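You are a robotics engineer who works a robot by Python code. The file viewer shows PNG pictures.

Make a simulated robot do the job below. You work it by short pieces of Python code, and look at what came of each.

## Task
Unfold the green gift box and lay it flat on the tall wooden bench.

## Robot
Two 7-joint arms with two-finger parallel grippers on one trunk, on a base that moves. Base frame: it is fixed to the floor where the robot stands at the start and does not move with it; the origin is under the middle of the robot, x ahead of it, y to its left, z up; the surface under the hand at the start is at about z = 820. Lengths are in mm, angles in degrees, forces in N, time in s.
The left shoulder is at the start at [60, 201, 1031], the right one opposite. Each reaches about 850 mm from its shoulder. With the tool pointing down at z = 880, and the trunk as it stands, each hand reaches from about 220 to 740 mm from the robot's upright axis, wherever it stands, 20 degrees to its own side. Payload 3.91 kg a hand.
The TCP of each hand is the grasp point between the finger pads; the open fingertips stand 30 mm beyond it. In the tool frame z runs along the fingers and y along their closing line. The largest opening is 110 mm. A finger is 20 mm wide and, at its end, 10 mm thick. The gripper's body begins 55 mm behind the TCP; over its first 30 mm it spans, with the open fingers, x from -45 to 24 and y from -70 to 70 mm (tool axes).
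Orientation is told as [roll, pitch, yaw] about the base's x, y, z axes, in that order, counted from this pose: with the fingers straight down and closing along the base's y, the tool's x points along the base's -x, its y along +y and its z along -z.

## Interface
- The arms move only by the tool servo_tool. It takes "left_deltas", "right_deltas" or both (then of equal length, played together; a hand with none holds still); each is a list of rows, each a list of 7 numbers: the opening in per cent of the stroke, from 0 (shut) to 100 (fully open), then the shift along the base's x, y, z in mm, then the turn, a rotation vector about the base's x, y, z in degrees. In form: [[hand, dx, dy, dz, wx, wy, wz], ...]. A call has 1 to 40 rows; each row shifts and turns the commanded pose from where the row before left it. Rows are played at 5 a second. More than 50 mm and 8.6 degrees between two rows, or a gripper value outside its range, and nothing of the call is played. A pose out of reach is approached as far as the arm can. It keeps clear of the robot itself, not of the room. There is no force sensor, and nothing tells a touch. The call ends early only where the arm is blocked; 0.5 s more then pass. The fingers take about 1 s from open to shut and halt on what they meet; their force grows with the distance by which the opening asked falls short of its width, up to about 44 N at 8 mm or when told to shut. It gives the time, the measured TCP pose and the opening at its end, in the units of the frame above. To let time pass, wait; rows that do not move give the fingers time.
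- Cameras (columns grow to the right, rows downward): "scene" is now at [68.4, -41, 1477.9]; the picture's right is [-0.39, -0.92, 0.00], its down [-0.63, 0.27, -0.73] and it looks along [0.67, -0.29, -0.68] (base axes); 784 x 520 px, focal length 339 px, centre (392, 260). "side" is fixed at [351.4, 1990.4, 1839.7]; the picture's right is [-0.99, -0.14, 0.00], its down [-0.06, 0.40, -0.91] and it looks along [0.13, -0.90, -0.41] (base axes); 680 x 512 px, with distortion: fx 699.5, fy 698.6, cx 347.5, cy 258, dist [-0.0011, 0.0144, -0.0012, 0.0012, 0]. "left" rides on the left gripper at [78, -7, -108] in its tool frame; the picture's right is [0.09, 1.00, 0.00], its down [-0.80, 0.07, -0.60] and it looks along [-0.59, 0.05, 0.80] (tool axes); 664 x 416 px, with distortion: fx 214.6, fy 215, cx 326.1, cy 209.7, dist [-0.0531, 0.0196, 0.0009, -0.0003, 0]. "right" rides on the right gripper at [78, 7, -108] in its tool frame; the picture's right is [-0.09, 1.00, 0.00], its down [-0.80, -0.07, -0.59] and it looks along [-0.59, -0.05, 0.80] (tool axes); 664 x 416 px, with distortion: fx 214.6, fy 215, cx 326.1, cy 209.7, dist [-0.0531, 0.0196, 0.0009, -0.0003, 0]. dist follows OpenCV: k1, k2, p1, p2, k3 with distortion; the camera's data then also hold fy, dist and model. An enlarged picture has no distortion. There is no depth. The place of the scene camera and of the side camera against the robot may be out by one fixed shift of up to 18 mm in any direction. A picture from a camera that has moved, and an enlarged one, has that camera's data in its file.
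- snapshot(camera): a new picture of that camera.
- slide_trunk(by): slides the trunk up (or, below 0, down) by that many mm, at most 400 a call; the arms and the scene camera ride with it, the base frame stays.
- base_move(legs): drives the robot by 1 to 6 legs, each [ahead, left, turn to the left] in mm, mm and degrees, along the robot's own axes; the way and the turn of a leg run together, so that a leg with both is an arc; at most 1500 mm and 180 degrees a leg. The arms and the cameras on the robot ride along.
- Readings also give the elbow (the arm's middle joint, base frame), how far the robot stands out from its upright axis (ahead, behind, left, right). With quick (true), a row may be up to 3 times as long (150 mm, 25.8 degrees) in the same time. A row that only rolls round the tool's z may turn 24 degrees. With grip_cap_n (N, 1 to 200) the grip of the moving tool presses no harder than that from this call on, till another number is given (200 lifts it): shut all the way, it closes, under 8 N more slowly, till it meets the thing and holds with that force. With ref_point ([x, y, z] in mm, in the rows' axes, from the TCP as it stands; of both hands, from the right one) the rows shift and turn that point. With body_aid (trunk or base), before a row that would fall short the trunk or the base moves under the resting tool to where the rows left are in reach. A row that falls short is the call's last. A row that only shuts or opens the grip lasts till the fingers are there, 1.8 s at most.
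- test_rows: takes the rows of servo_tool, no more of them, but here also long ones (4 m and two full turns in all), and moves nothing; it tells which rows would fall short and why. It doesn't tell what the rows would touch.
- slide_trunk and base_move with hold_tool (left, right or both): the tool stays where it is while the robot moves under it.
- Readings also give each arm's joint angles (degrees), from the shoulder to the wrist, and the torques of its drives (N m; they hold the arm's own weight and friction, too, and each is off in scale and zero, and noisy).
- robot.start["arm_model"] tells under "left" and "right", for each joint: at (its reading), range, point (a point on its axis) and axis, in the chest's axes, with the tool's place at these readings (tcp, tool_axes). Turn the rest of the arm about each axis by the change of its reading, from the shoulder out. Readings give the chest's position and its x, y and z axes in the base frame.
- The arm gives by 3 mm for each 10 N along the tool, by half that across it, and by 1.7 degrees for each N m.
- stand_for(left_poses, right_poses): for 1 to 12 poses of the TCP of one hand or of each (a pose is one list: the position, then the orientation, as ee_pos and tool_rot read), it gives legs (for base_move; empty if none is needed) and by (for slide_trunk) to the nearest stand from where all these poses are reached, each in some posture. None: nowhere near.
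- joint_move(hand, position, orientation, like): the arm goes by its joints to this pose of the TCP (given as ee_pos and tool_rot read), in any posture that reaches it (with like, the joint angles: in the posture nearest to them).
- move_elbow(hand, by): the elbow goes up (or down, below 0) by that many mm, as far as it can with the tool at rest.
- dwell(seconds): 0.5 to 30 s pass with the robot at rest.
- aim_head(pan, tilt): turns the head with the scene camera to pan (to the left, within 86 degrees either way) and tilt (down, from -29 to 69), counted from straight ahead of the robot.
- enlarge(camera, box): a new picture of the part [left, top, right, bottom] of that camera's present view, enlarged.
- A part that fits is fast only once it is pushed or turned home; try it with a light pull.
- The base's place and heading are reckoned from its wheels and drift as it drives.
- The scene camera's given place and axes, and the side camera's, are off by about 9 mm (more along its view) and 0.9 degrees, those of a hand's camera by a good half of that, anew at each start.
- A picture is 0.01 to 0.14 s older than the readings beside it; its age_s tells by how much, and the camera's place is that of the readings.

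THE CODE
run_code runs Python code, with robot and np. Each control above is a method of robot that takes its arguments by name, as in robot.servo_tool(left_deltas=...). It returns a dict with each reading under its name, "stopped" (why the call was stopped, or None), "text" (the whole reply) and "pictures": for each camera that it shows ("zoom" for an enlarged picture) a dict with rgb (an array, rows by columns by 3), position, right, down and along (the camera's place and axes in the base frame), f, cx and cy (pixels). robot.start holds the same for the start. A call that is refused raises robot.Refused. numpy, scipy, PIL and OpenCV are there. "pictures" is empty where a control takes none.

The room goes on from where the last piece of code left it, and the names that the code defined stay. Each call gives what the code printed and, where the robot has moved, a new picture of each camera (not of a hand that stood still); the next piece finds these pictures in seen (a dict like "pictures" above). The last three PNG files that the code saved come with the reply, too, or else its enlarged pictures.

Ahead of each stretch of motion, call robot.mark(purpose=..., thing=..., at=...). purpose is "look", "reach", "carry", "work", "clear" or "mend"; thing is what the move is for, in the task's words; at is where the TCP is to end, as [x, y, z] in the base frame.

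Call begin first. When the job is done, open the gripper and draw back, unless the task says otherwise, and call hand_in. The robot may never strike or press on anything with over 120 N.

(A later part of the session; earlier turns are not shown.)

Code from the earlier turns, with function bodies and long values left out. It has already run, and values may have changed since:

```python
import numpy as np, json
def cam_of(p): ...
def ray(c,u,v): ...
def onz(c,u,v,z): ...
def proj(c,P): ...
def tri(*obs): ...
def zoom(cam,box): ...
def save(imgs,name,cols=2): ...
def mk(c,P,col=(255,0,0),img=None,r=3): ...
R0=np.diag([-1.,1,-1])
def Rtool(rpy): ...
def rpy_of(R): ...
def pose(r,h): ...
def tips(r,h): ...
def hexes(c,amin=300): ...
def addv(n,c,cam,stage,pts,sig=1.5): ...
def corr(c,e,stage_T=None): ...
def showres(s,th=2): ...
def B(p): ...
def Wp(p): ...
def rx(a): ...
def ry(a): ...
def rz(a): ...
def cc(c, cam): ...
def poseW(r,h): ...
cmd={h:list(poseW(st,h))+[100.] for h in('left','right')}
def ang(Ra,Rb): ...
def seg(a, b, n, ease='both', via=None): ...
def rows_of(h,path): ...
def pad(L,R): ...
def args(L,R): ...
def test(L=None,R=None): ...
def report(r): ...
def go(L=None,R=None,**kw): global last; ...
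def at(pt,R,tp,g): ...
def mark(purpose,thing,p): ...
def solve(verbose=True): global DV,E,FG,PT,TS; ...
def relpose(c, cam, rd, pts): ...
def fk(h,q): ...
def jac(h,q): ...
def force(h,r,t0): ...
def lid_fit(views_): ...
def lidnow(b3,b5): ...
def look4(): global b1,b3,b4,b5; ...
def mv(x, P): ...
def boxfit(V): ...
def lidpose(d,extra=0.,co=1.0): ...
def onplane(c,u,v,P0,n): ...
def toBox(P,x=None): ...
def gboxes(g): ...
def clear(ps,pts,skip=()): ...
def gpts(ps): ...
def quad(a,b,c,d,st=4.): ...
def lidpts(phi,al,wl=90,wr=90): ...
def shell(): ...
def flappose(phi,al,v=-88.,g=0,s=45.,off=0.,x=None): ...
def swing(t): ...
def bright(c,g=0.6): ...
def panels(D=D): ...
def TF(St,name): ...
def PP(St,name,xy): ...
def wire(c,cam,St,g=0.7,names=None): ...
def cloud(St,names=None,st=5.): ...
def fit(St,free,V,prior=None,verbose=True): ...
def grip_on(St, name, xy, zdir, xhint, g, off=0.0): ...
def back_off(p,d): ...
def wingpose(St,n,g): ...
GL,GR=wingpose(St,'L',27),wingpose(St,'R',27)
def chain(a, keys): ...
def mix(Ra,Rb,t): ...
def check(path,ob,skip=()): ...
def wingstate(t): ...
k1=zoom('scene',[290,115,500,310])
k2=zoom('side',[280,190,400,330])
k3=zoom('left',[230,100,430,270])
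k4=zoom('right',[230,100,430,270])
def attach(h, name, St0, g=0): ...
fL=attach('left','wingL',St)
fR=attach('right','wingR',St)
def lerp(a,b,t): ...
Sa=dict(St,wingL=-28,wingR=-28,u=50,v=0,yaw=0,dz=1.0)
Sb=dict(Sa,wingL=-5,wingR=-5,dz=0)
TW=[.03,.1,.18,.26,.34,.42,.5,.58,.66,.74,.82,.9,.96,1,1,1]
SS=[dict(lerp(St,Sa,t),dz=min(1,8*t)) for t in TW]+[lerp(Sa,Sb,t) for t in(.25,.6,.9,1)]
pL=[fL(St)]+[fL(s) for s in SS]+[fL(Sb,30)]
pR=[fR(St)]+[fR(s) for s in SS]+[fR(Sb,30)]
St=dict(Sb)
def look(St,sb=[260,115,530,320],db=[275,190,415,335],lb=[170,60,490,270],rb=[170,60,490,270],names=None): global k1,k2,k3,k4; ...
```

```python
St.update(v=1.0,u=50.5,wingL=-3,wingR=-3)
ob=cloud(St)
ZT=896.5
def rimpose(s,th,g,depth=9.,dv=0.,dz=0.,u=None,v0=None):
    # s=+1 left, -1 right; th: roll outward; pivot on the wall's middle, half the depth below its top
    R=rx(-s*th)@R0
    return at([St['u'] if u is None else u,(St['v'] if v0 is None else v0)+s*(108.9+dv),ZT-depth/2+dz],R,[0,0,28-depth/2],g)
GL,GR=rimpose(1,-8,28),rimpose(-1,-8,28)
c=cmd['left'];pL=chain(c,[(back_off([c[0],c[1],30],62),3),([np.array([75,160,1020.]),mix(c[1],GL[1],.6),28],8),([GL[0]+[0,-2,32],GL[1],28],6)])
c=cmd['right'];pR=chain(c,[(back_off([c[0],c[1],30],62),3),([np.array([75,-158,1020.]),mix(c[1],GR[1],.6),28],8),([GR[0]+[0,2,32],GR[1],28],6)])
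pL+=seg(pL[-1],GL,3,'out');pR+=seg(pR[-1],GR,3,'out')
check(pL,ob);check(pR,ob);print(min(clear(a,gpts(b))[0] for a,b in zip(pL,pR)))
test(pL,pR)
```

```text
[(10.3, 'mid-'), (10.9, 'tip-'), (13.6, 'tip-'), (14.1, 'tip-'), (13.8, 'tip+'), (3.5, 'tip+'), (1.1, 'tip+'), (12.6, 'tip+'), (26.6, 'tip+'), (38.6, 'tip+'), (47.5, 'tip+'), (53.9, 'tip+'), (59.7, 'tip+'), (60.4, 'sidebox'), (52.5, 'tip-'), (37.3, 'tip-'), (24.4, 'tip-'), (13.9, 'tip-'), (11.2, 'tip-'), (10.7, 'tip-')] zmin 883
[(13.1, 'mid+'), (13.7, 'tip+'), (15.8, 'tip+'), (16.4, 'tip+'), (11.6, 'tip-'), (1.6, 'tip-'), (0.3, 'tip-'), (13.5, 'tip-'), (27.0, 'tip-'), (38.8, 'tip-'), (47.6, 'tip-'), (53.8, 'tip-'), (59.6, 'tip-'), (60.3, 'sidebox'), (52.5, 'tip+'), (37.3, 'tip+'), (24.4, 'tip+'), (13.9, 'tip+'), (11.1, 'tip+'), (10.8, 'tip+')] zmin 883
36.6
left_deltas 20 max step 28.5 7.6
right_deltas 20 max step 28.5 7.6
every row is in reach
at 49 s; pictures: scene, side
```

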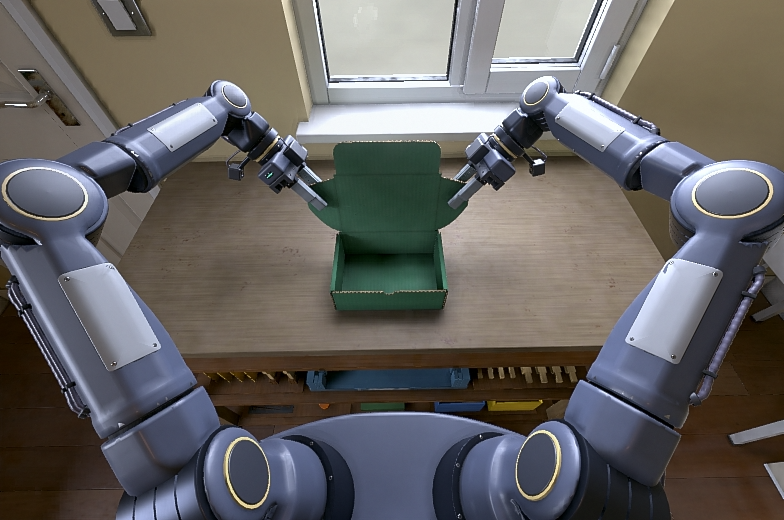

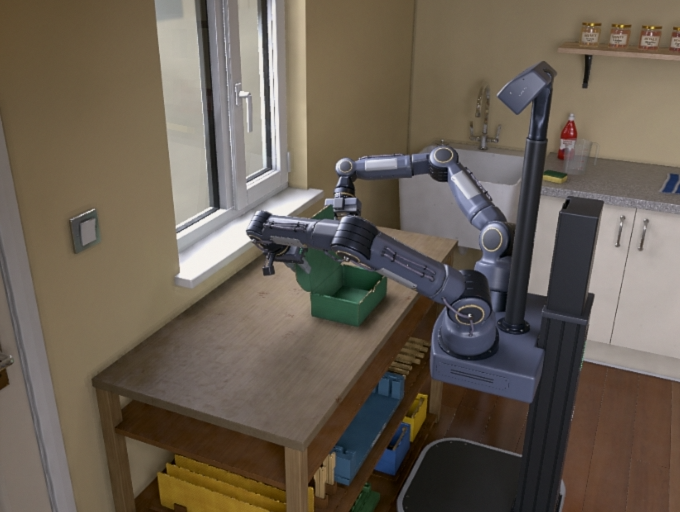

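```python
GL,GR=rimpose(1,-6,28),rimpose(-1,-6,28)
c=cmd['left'];pL=chain(c,[(back_off([c[0],c[1],30],82),3),([np.array([80,185,1035.]),mix(c[1],GL[1],.55),28],7),([GL[0]+[0,-2,32],GL[1],28],7)])
c=cmd['right'];pR=chain(c,[(back_off([c[0],c[1],30],82),3),([np.array([80,-183,1035.]),mix(c[1],GR[1],.55),28],7),([GR[0]+[0,2,32],GR[1],28],7)])
pL+=seg(pL[-1],GL,3,'out');pR+=seg(pR[-1],GR,3,'out')
mL=min(clear(p,ob) for p in pL);mR=min(clear(p,ob) for p in pR);print(mL,mR)
assert mL[0]>8 and mR[0]>8
mark('reach','green gift box: both side walls',GR[0])
r=go(pL,pR)
look(St,lb=[250,90,400,250],rb=[250,90,400,250],names=['stripL','stripR','inL','inR','outL','outR','wingL','wingR','tuck'])
```

```text
(10.0, 'tip-') (11.0, 'tip+')
t 53.2 stopped None
left W [ 49.4 107.2 916.8] meas-cmd [-1.1 -0.2  1.4] rot [-0.2  0.1 -0.2] grip 31.6 
   q [-14.2, 37.2, 6.4, 98.6, -33.6, 58.5, 41.2] tau [-4.33, -13.25, 2.16, -4.11, -0.11, -0.05, -0.07] elbow [-152.   247.4 1302. ]
right W [  51.1 -104.9  913.6] meas-cmd [ 0.6  0.6 -1.8] rot [-0.2 -0.2 -0.2] grip 31.6 
   q [-9.3, 39.1, 14.7, 97.7, -39.3, 61.1, 46.0] tau [-4.44, -12.97, 2.61, -4.3, 0.03, 0.13, -0.08] elbow [-143.2 -262.5 1289.2]
["left joints allow a turn about the tool's z of: [230.0, -200.0]", "right joints allow a turn about the tool's z of: [200.0, -230.0]"]
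at 53 s; pictures: scene, right, left, side, f.png
```

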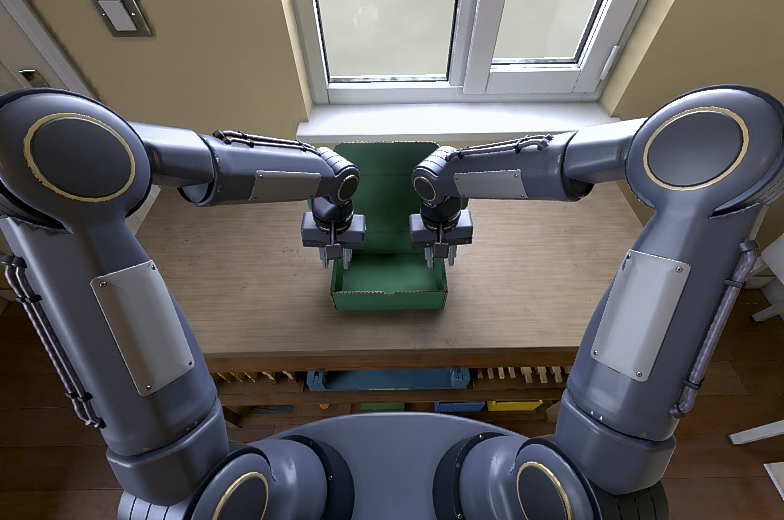

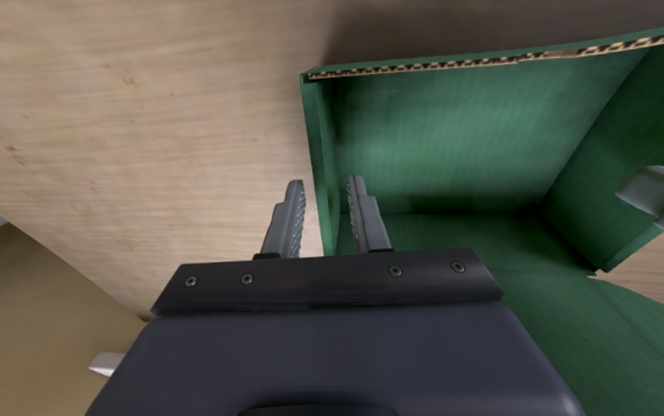

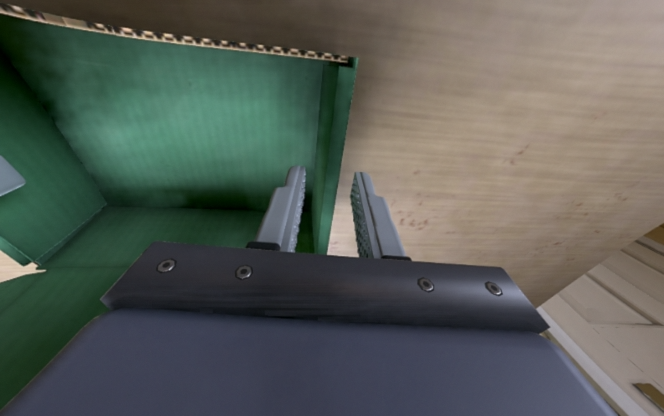

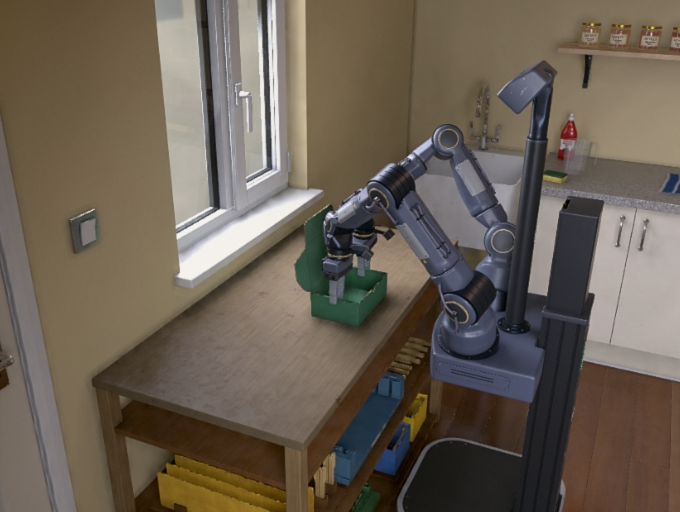

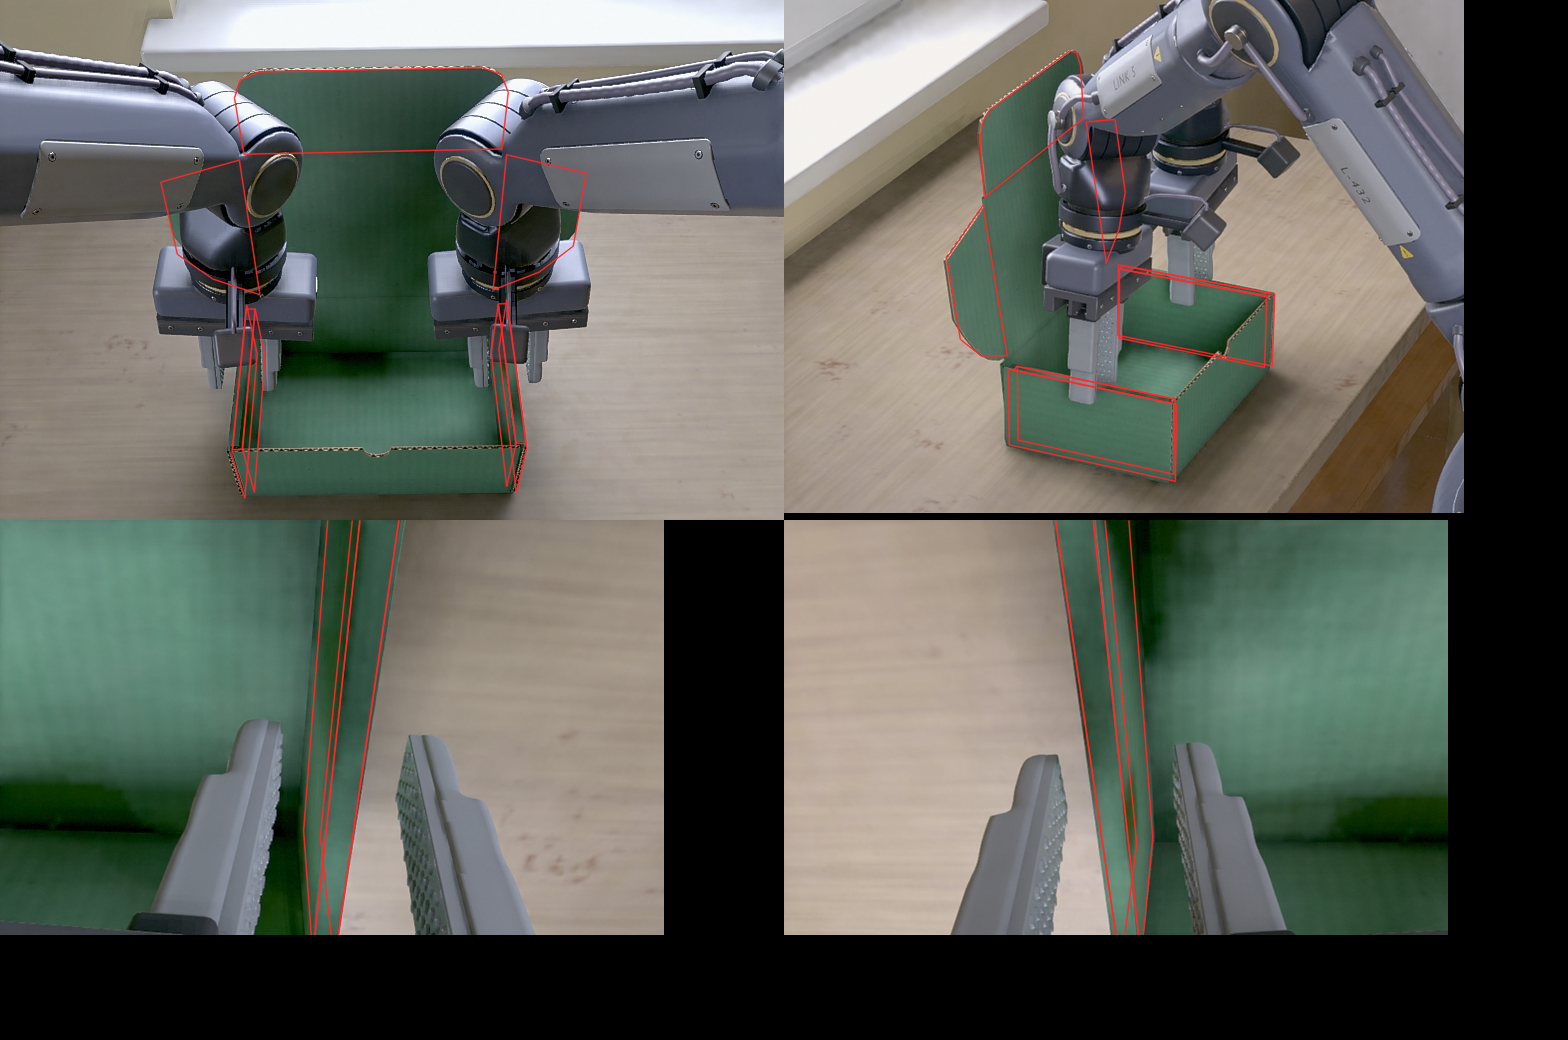

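```python
cmd['left'][0]=cmd['left'][0]+[-0.6,0,0.8];cmd['right'][0]=cmd['right'][0]+[0.6,0.3,-1.0]
def rollpose(s,th,g=0,out=0.,dz=0.):
    a=np.radians(max(th,0));w=10.6*np.cos(a)+11.5*np.sin(a)
    return at([St['u'],St['v']+s*(114.2+out),887.5+dz],rx(-s*th)@R0,[0,s*w/2,28],g)
TH=[-2,4,10,16,22,28]
pL=[rollpose(1,-6,24)]+[rollpose(1,-6)]+[rollpose(1,t,out=max(t,0)/28*1.0) for t in TH]
pR=[rollpose(-1,-6,24)]+[rollpose(-1,-6)]+[rollpose(-1,t,out=max(t,0)/28*1.0) for t in TH]
mark('work','green gift box: inner side walls',pR[-1][0])
r=go(pL,pR,grip_cap_n=30)
def peek(sb=[300,200,480,320],db=[295,245,405,335],lb=[200,30,440,260],rb=[220,30,460,260],g=0.65):
    global k1,k2,k3,k4
    k1=zoom('scene',sb);k2=zoom('side',db);k3=zoom('left',lb);k4=zoom('right',rb)
    save([bright(k,g) for k in(k1,k2,k3,k4)],'f.png')
peek()
```

```text
t 57.5 stopped None
left W [ 50.1 123.2 916.4] meas-cmd [-0.4  0.4  0.7] rot [ 0.6 -0.1 -0.1] grip 11.1 
   q [17.5, 33.3, 24.3, 102.9, -8.0, 45.7, 8.7] tau [-6.01, -12.49, 5.82, -3.77, 1.37, -0.6, -0.02] elbow [-174.4  351.5 1276.6]
right W [  51.  -122.1  916.8] meas-cmd [ 0.5 -1.3  1.1] rot [-0.5 -0.2 -0.3] grip 11.6 
   q [21.3, 35.3, 30.9, 102.5, -13.9, 46.1, 14.1] tau [-6.35, -11.85, 5.57, -3.09, 1.49, -0.3, 0.06] elbow [-170.2 -363.2 1266.6]
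["left joints allow a turn about the tool's z of: [220.0, -220.0]", "right joints allow a turn about the tool's z of: [220.0, -220.0]"]
at 58 s; pictures: scene, right, left, side, f.png
```

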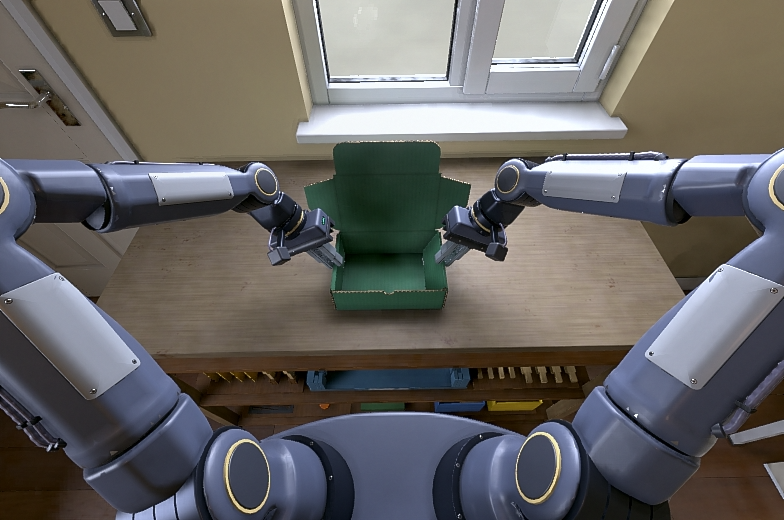

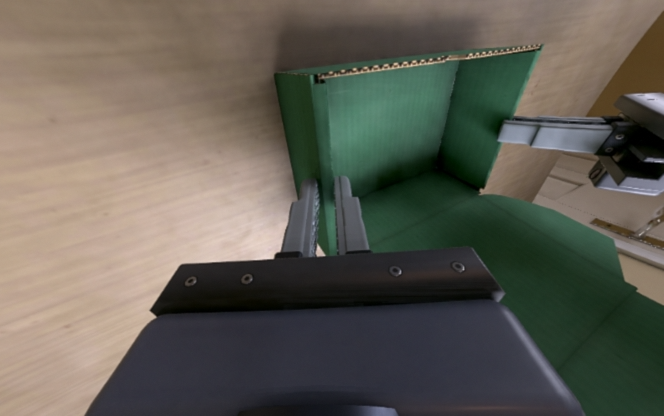

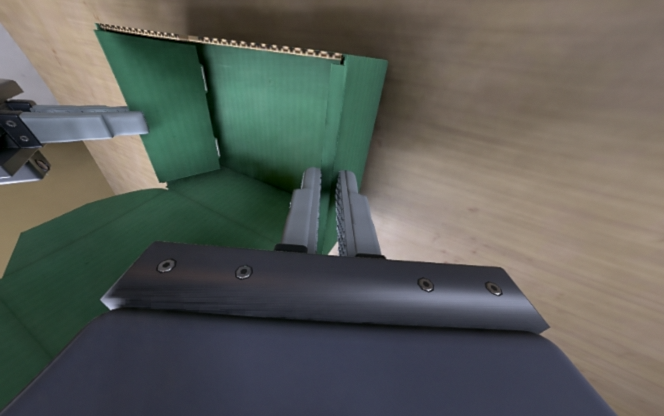

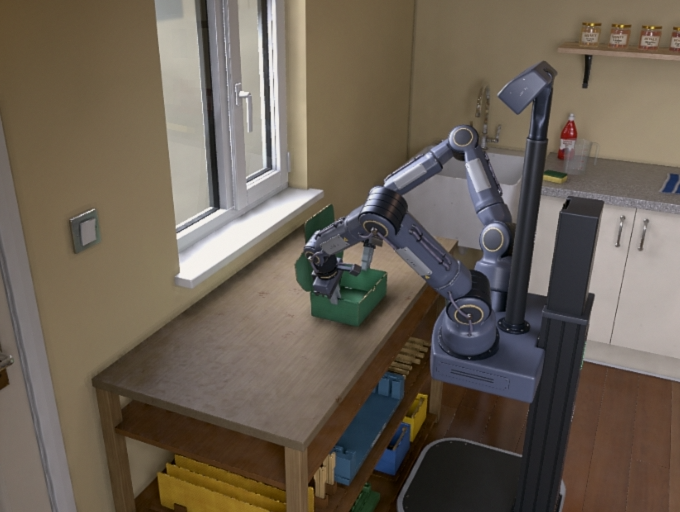

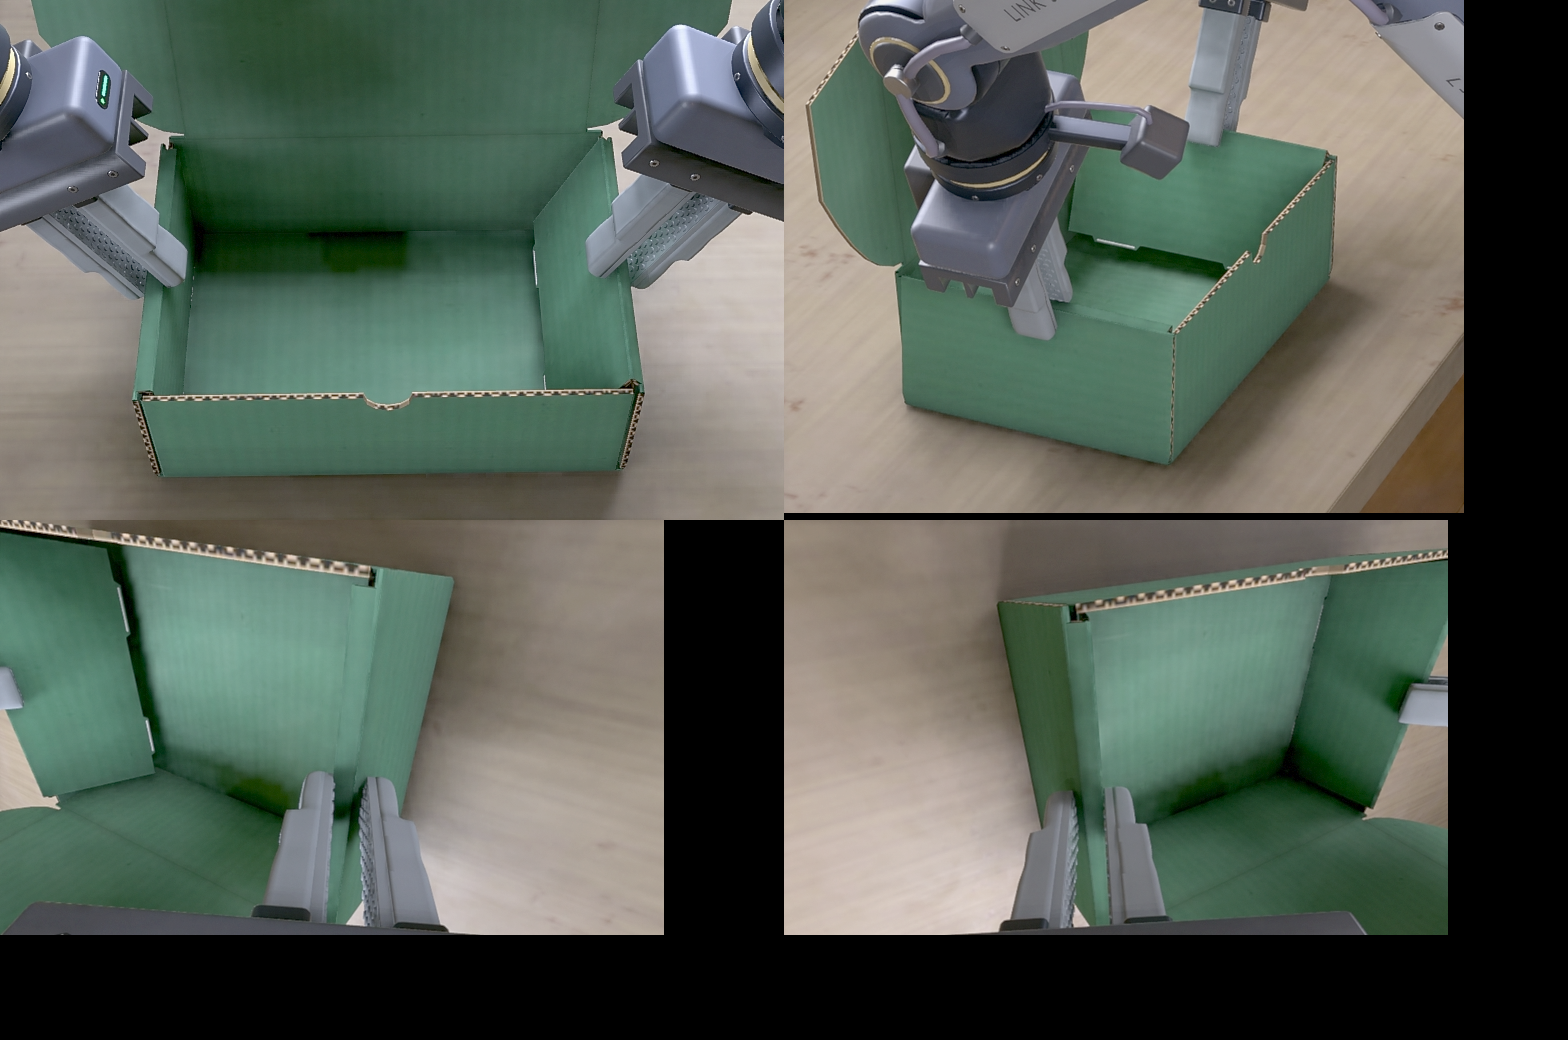

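```python
k1=zoom('right',[410,45,555,200]);k2=zoom('left',[295,40,400,200]);k3=zoom('scene',[322,225,372,312]);k4=zoom('right',[270,60,375,210])
save([bright(k,.55) for k in(k1,k2,k3,k4)],'f.png')
k5=zoom('left',[85,20,255,195]);k6=zoom('scene',[405,225,460,312])
save([bright(k,.55) for k in(k5,k6)],'g.png')
```

```text
at 58 s; pictures: f.png, g.png
```

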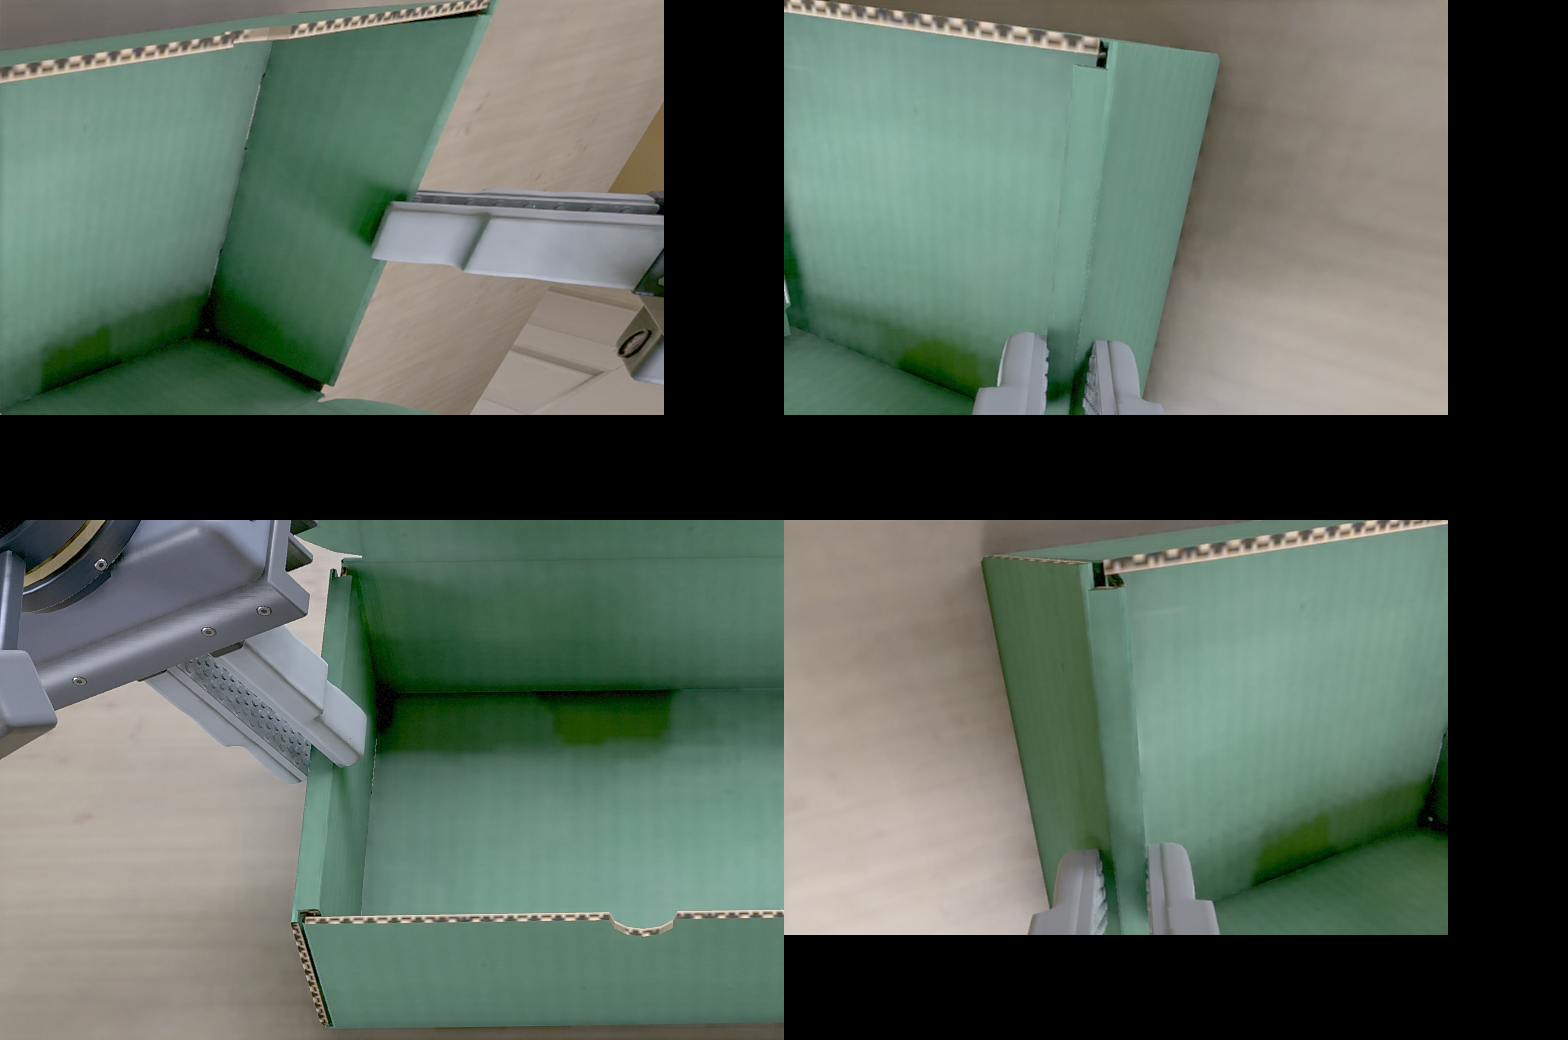

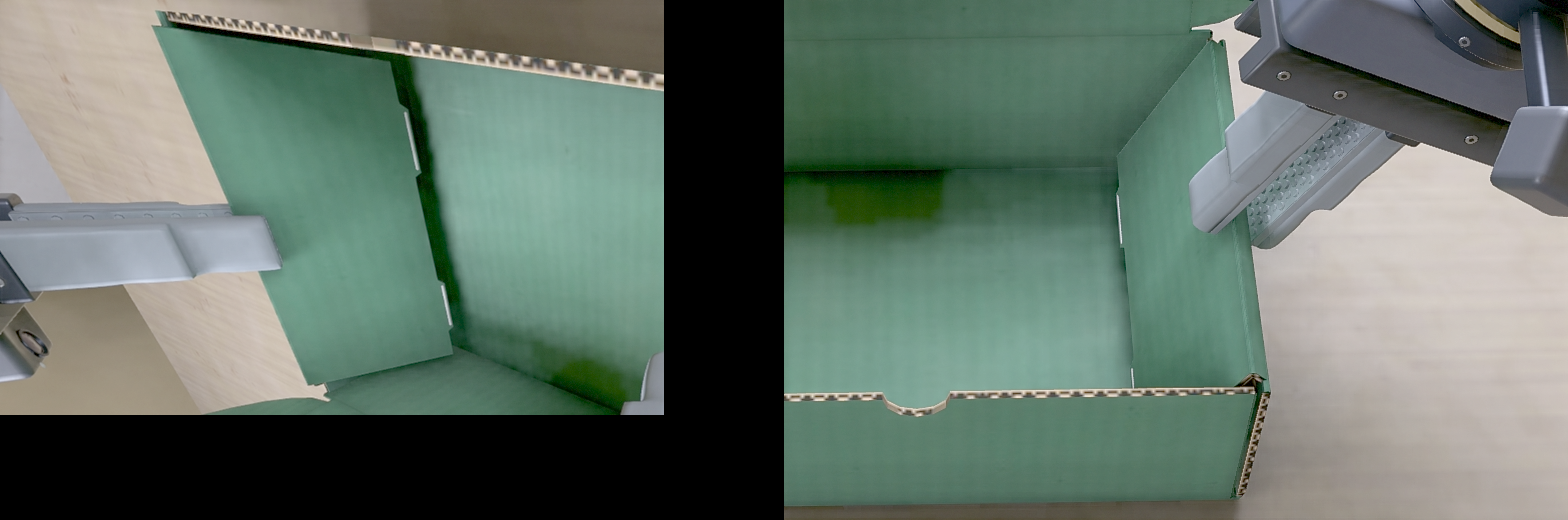

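```python
def rollpose2(s,th,w,out=1.,dz=0.,g=0):
    return at([St['u'],St['v']+s*(114.2+out),887.5+dz],rx(-s*th)@R0,[0,s*w/2,28],g)
pL=[rollpose2(1,t,w,o) for t,w,o in[(32,14.8,1.2),(36,15,1.5),(40,15.2,1.8)]]
mark('work','green gift box: left inner side wall',pL[-1][0])
r=go(pL,None)
peek(rb=[270,30,560,230])
```

```text
t 58.7 stopped None
left W [ 51.5 131.  914.6] meas-cmd [1.  1.8 0.8] rot [ 0.4 -0.  -0.5] grip 11.6 
   q [29.8, 36.6, 31.9, 102.5, 1.6, 46.2, -4.5] tau [-5.72, -12.99, 6.03, -2.98, 1.23, -0.05, 0.03] elbow [-175.   388.4 1249.9]
right W [  51.2 -121.4  916.8] meas-cmd [ 0.7 -0.6  1.1] rot [-0.4  0.1 -0.5] grip 11.5 
   q [21.3, 35.4, 31.0, 102.5, -13.7, 46.2, 14.2] tau [-6.16, -11.92, 5.34, -3.25, 1.24, -0.25, -0.07] elbow [-170.2 -363.2 1266.6]
["left joints allow a turn about the tool's z of: [220.0, -210.0]"]
at 59 s; pictures: scene, left, side, f.png
```

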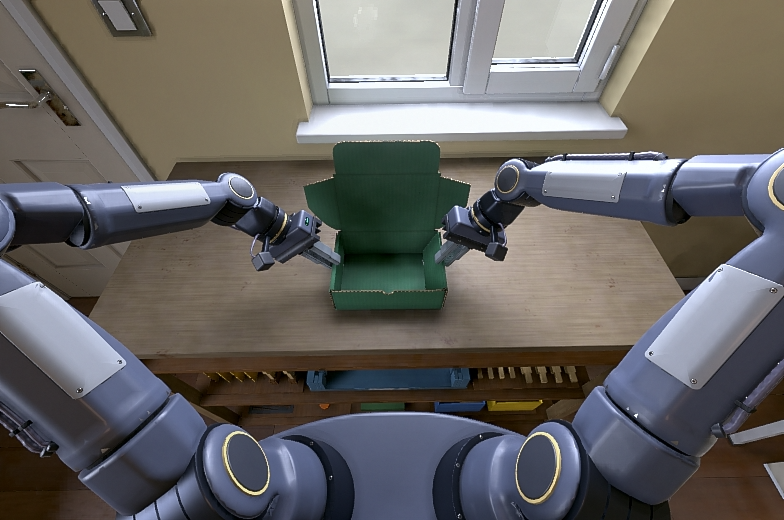

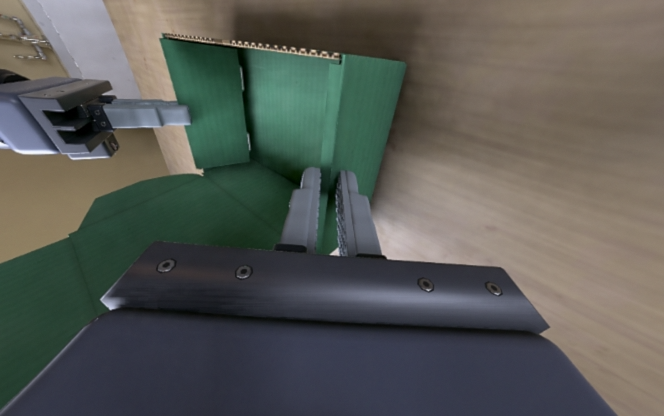

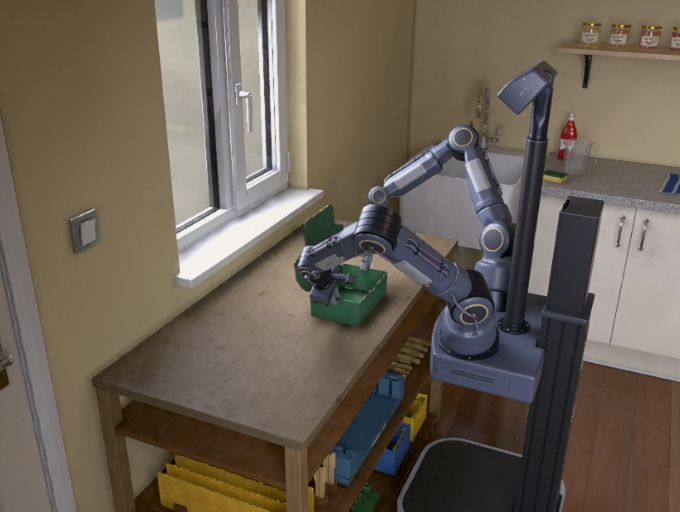

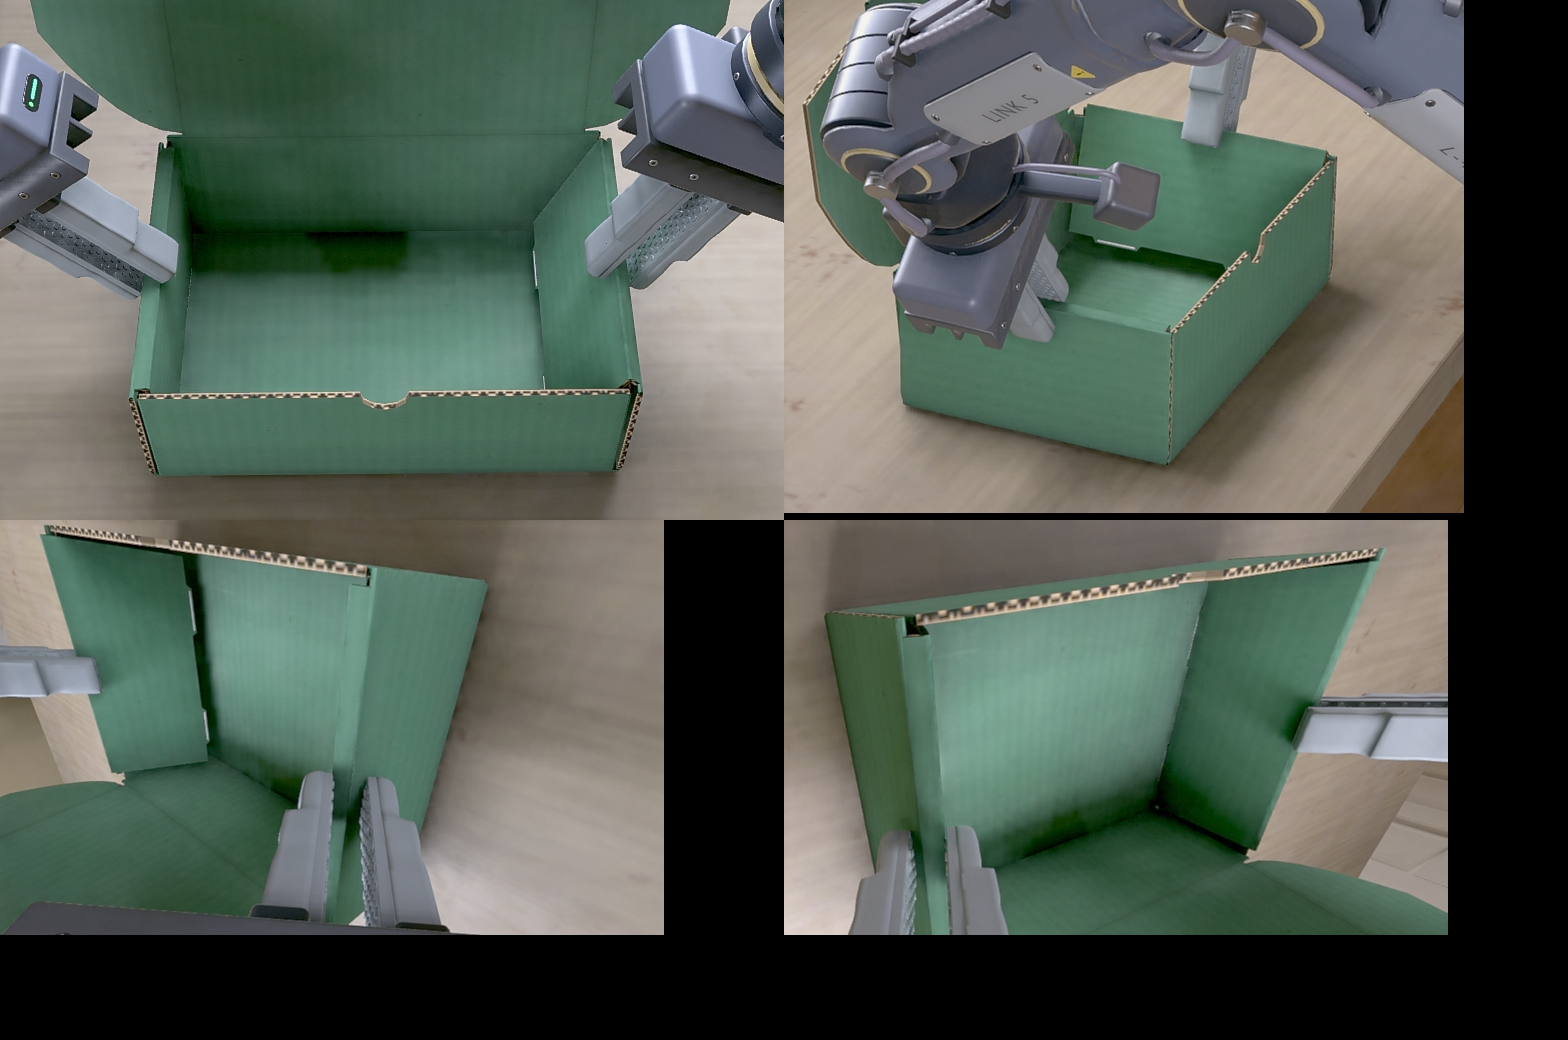

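```python
def rollpose3(s,th,g=0,out=0.7,dz=0.):
    w=np.interp(th,[-20,-10,0,10,25],[13.4,11.8,10.2,11.5,13.4])
    R=rx(-s*th)@R0
    if th<=0: return at([St['u'],St['v']+s*(114.2+out),896.5+dz],R,[0,s*w/2,22.2],g)
    return at([St['u'],St['v']+s*(114.2+out),890.7+dz],R,[0,s*w/2,28],g)
c=cmd['left']
pL=[[c[0],c[1],25]]+[rollpose3(1,t,25,dz=z) for t,z in[(33,-1),(25,0),(17,0),(9,0),(1,0),(-7,0),(-14,0),(-20,0)]]
mark('mend','green gift box: left inner side wall',pL[-1][0])
r=go(pL,None)
peek(rb=[270,30,560,230],lb=[250,40,420,260])
```

```text
t 61.3 stopped None
left W [ 51.  103.  916.7] meas-cmd [0.5 1.  1.6] rot [-0.1 -0.3  0.1] grip 27.8 
   q [-23.2, 42.7, 1.8, 94.7, -40.5, 67.8, 49.5] tau [-5.59, -13.36, 2.94, -4.35, 0.07, -0.36, -0.02] elbow [-141.3  201.3 1296.1]
right W [  49.9 -124.1  915.8] meas-cmd [-0.6 -3.3  0.1] rot [-0.9  0.2 -0.5] grip 9.9 
   q [21.0, 35.4, 30.7, 102.4, -14.1, 46.4, 14.6] tau [-5.75, -12.8, 5.93, -3.57, 1.39, -0.44, -0.11] elbow [-171.5 -362.5 1267.5]
["left joints allow a turn about the tool's z of: [240.0, -200.0]"]
at 61 s; pictures: scene, left, side, f.png
```

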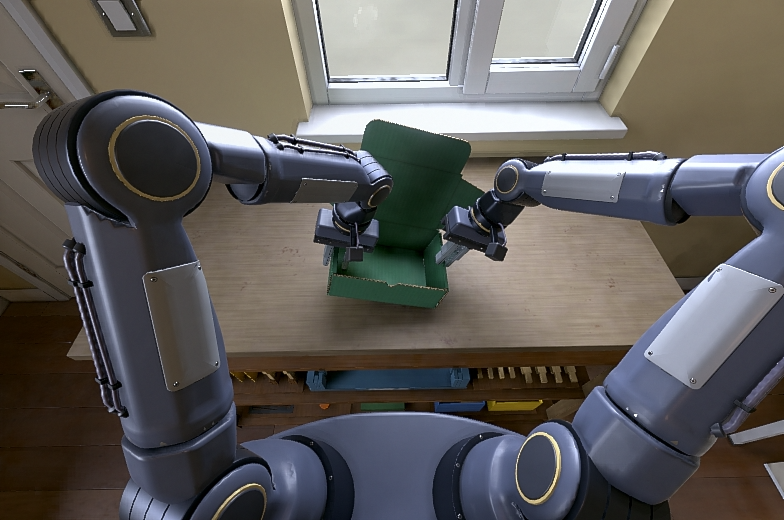

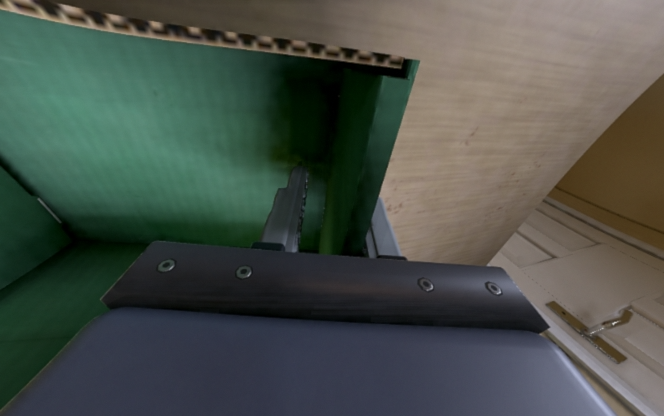

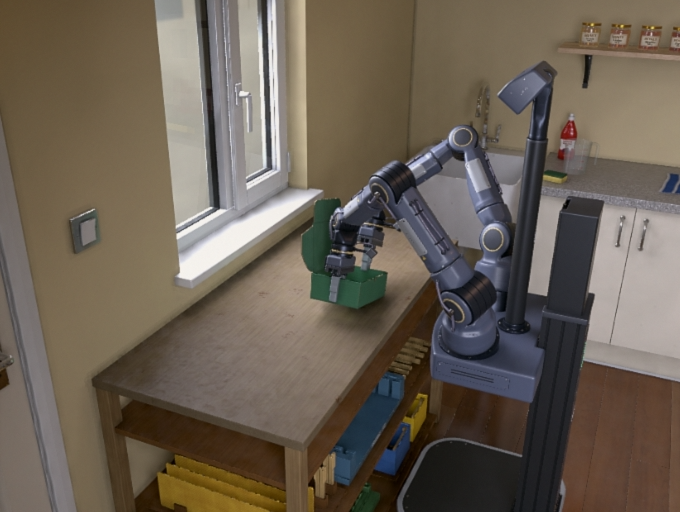

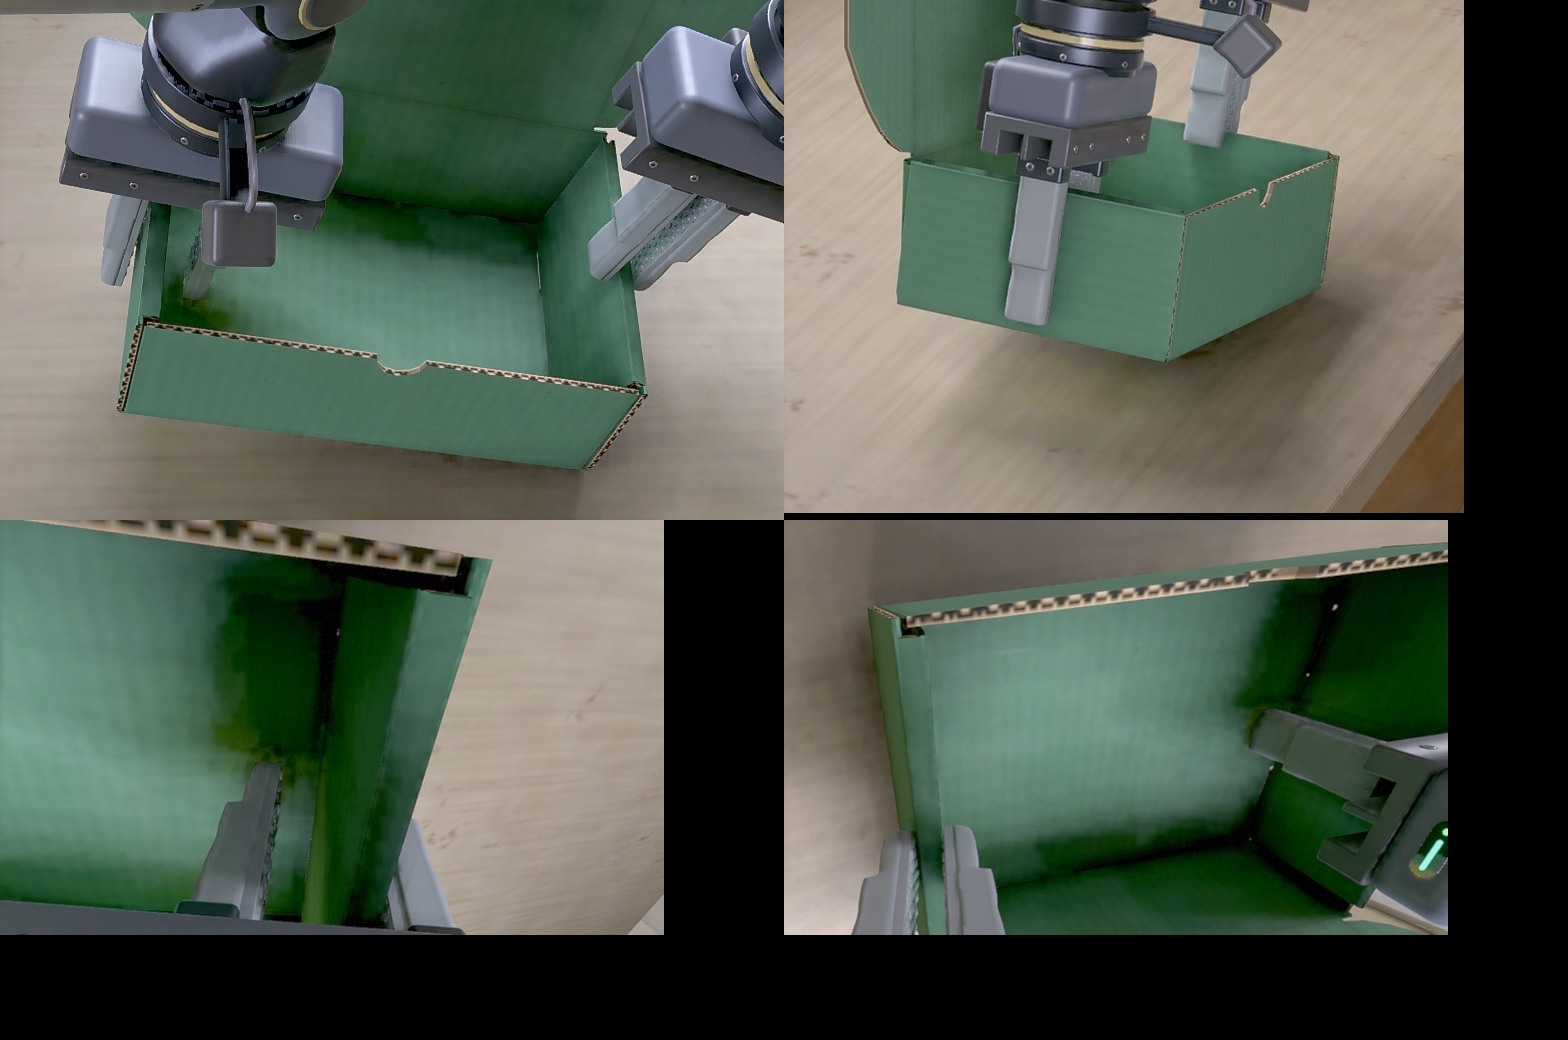

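```python
c=cmd['right']
mark('mend','green gift box',c[0])
r=go(None,[[c[0],c[1],0]]*3,grip_cap_n=7)
peek(rb=[270,30,560,230],lb=[250,40,420,260])
```

```text
t 62.3 stopped None
left W [ 50.9 103.3 916.5] meas-cmd [0.4 1.3 1.4] rot [-0.2 -0.4  0.1] grip 27.9 
   q [-23.2, 42.6, 1.8, 94.8, -40.5, 67.7, 49.5] tau [-5.85, -12.86, 3.25, -4.7, 0.13, -0.17, -0.04] elbow [-141.7  201.3 1293.3]
right W [  49.8 -124.   916.3] meas-cmd [-0.7 -3.2  0.6] rot [-0.2 -0.1 -0.3] grip 10.8 
   q [21.7, 35.5, 31.1, 102.6, -13.6, 46.1, 13.7] tau [-5.64, -12.75, 5.61, -3.93, 1.15, -0.35, -0.09] elbow [-174.1 -364.  1264.2]
["right joints allow a turn about the tool's z of: [220.0, -220.0]"]
at 62 s; pictures: scene, side, f.png
```

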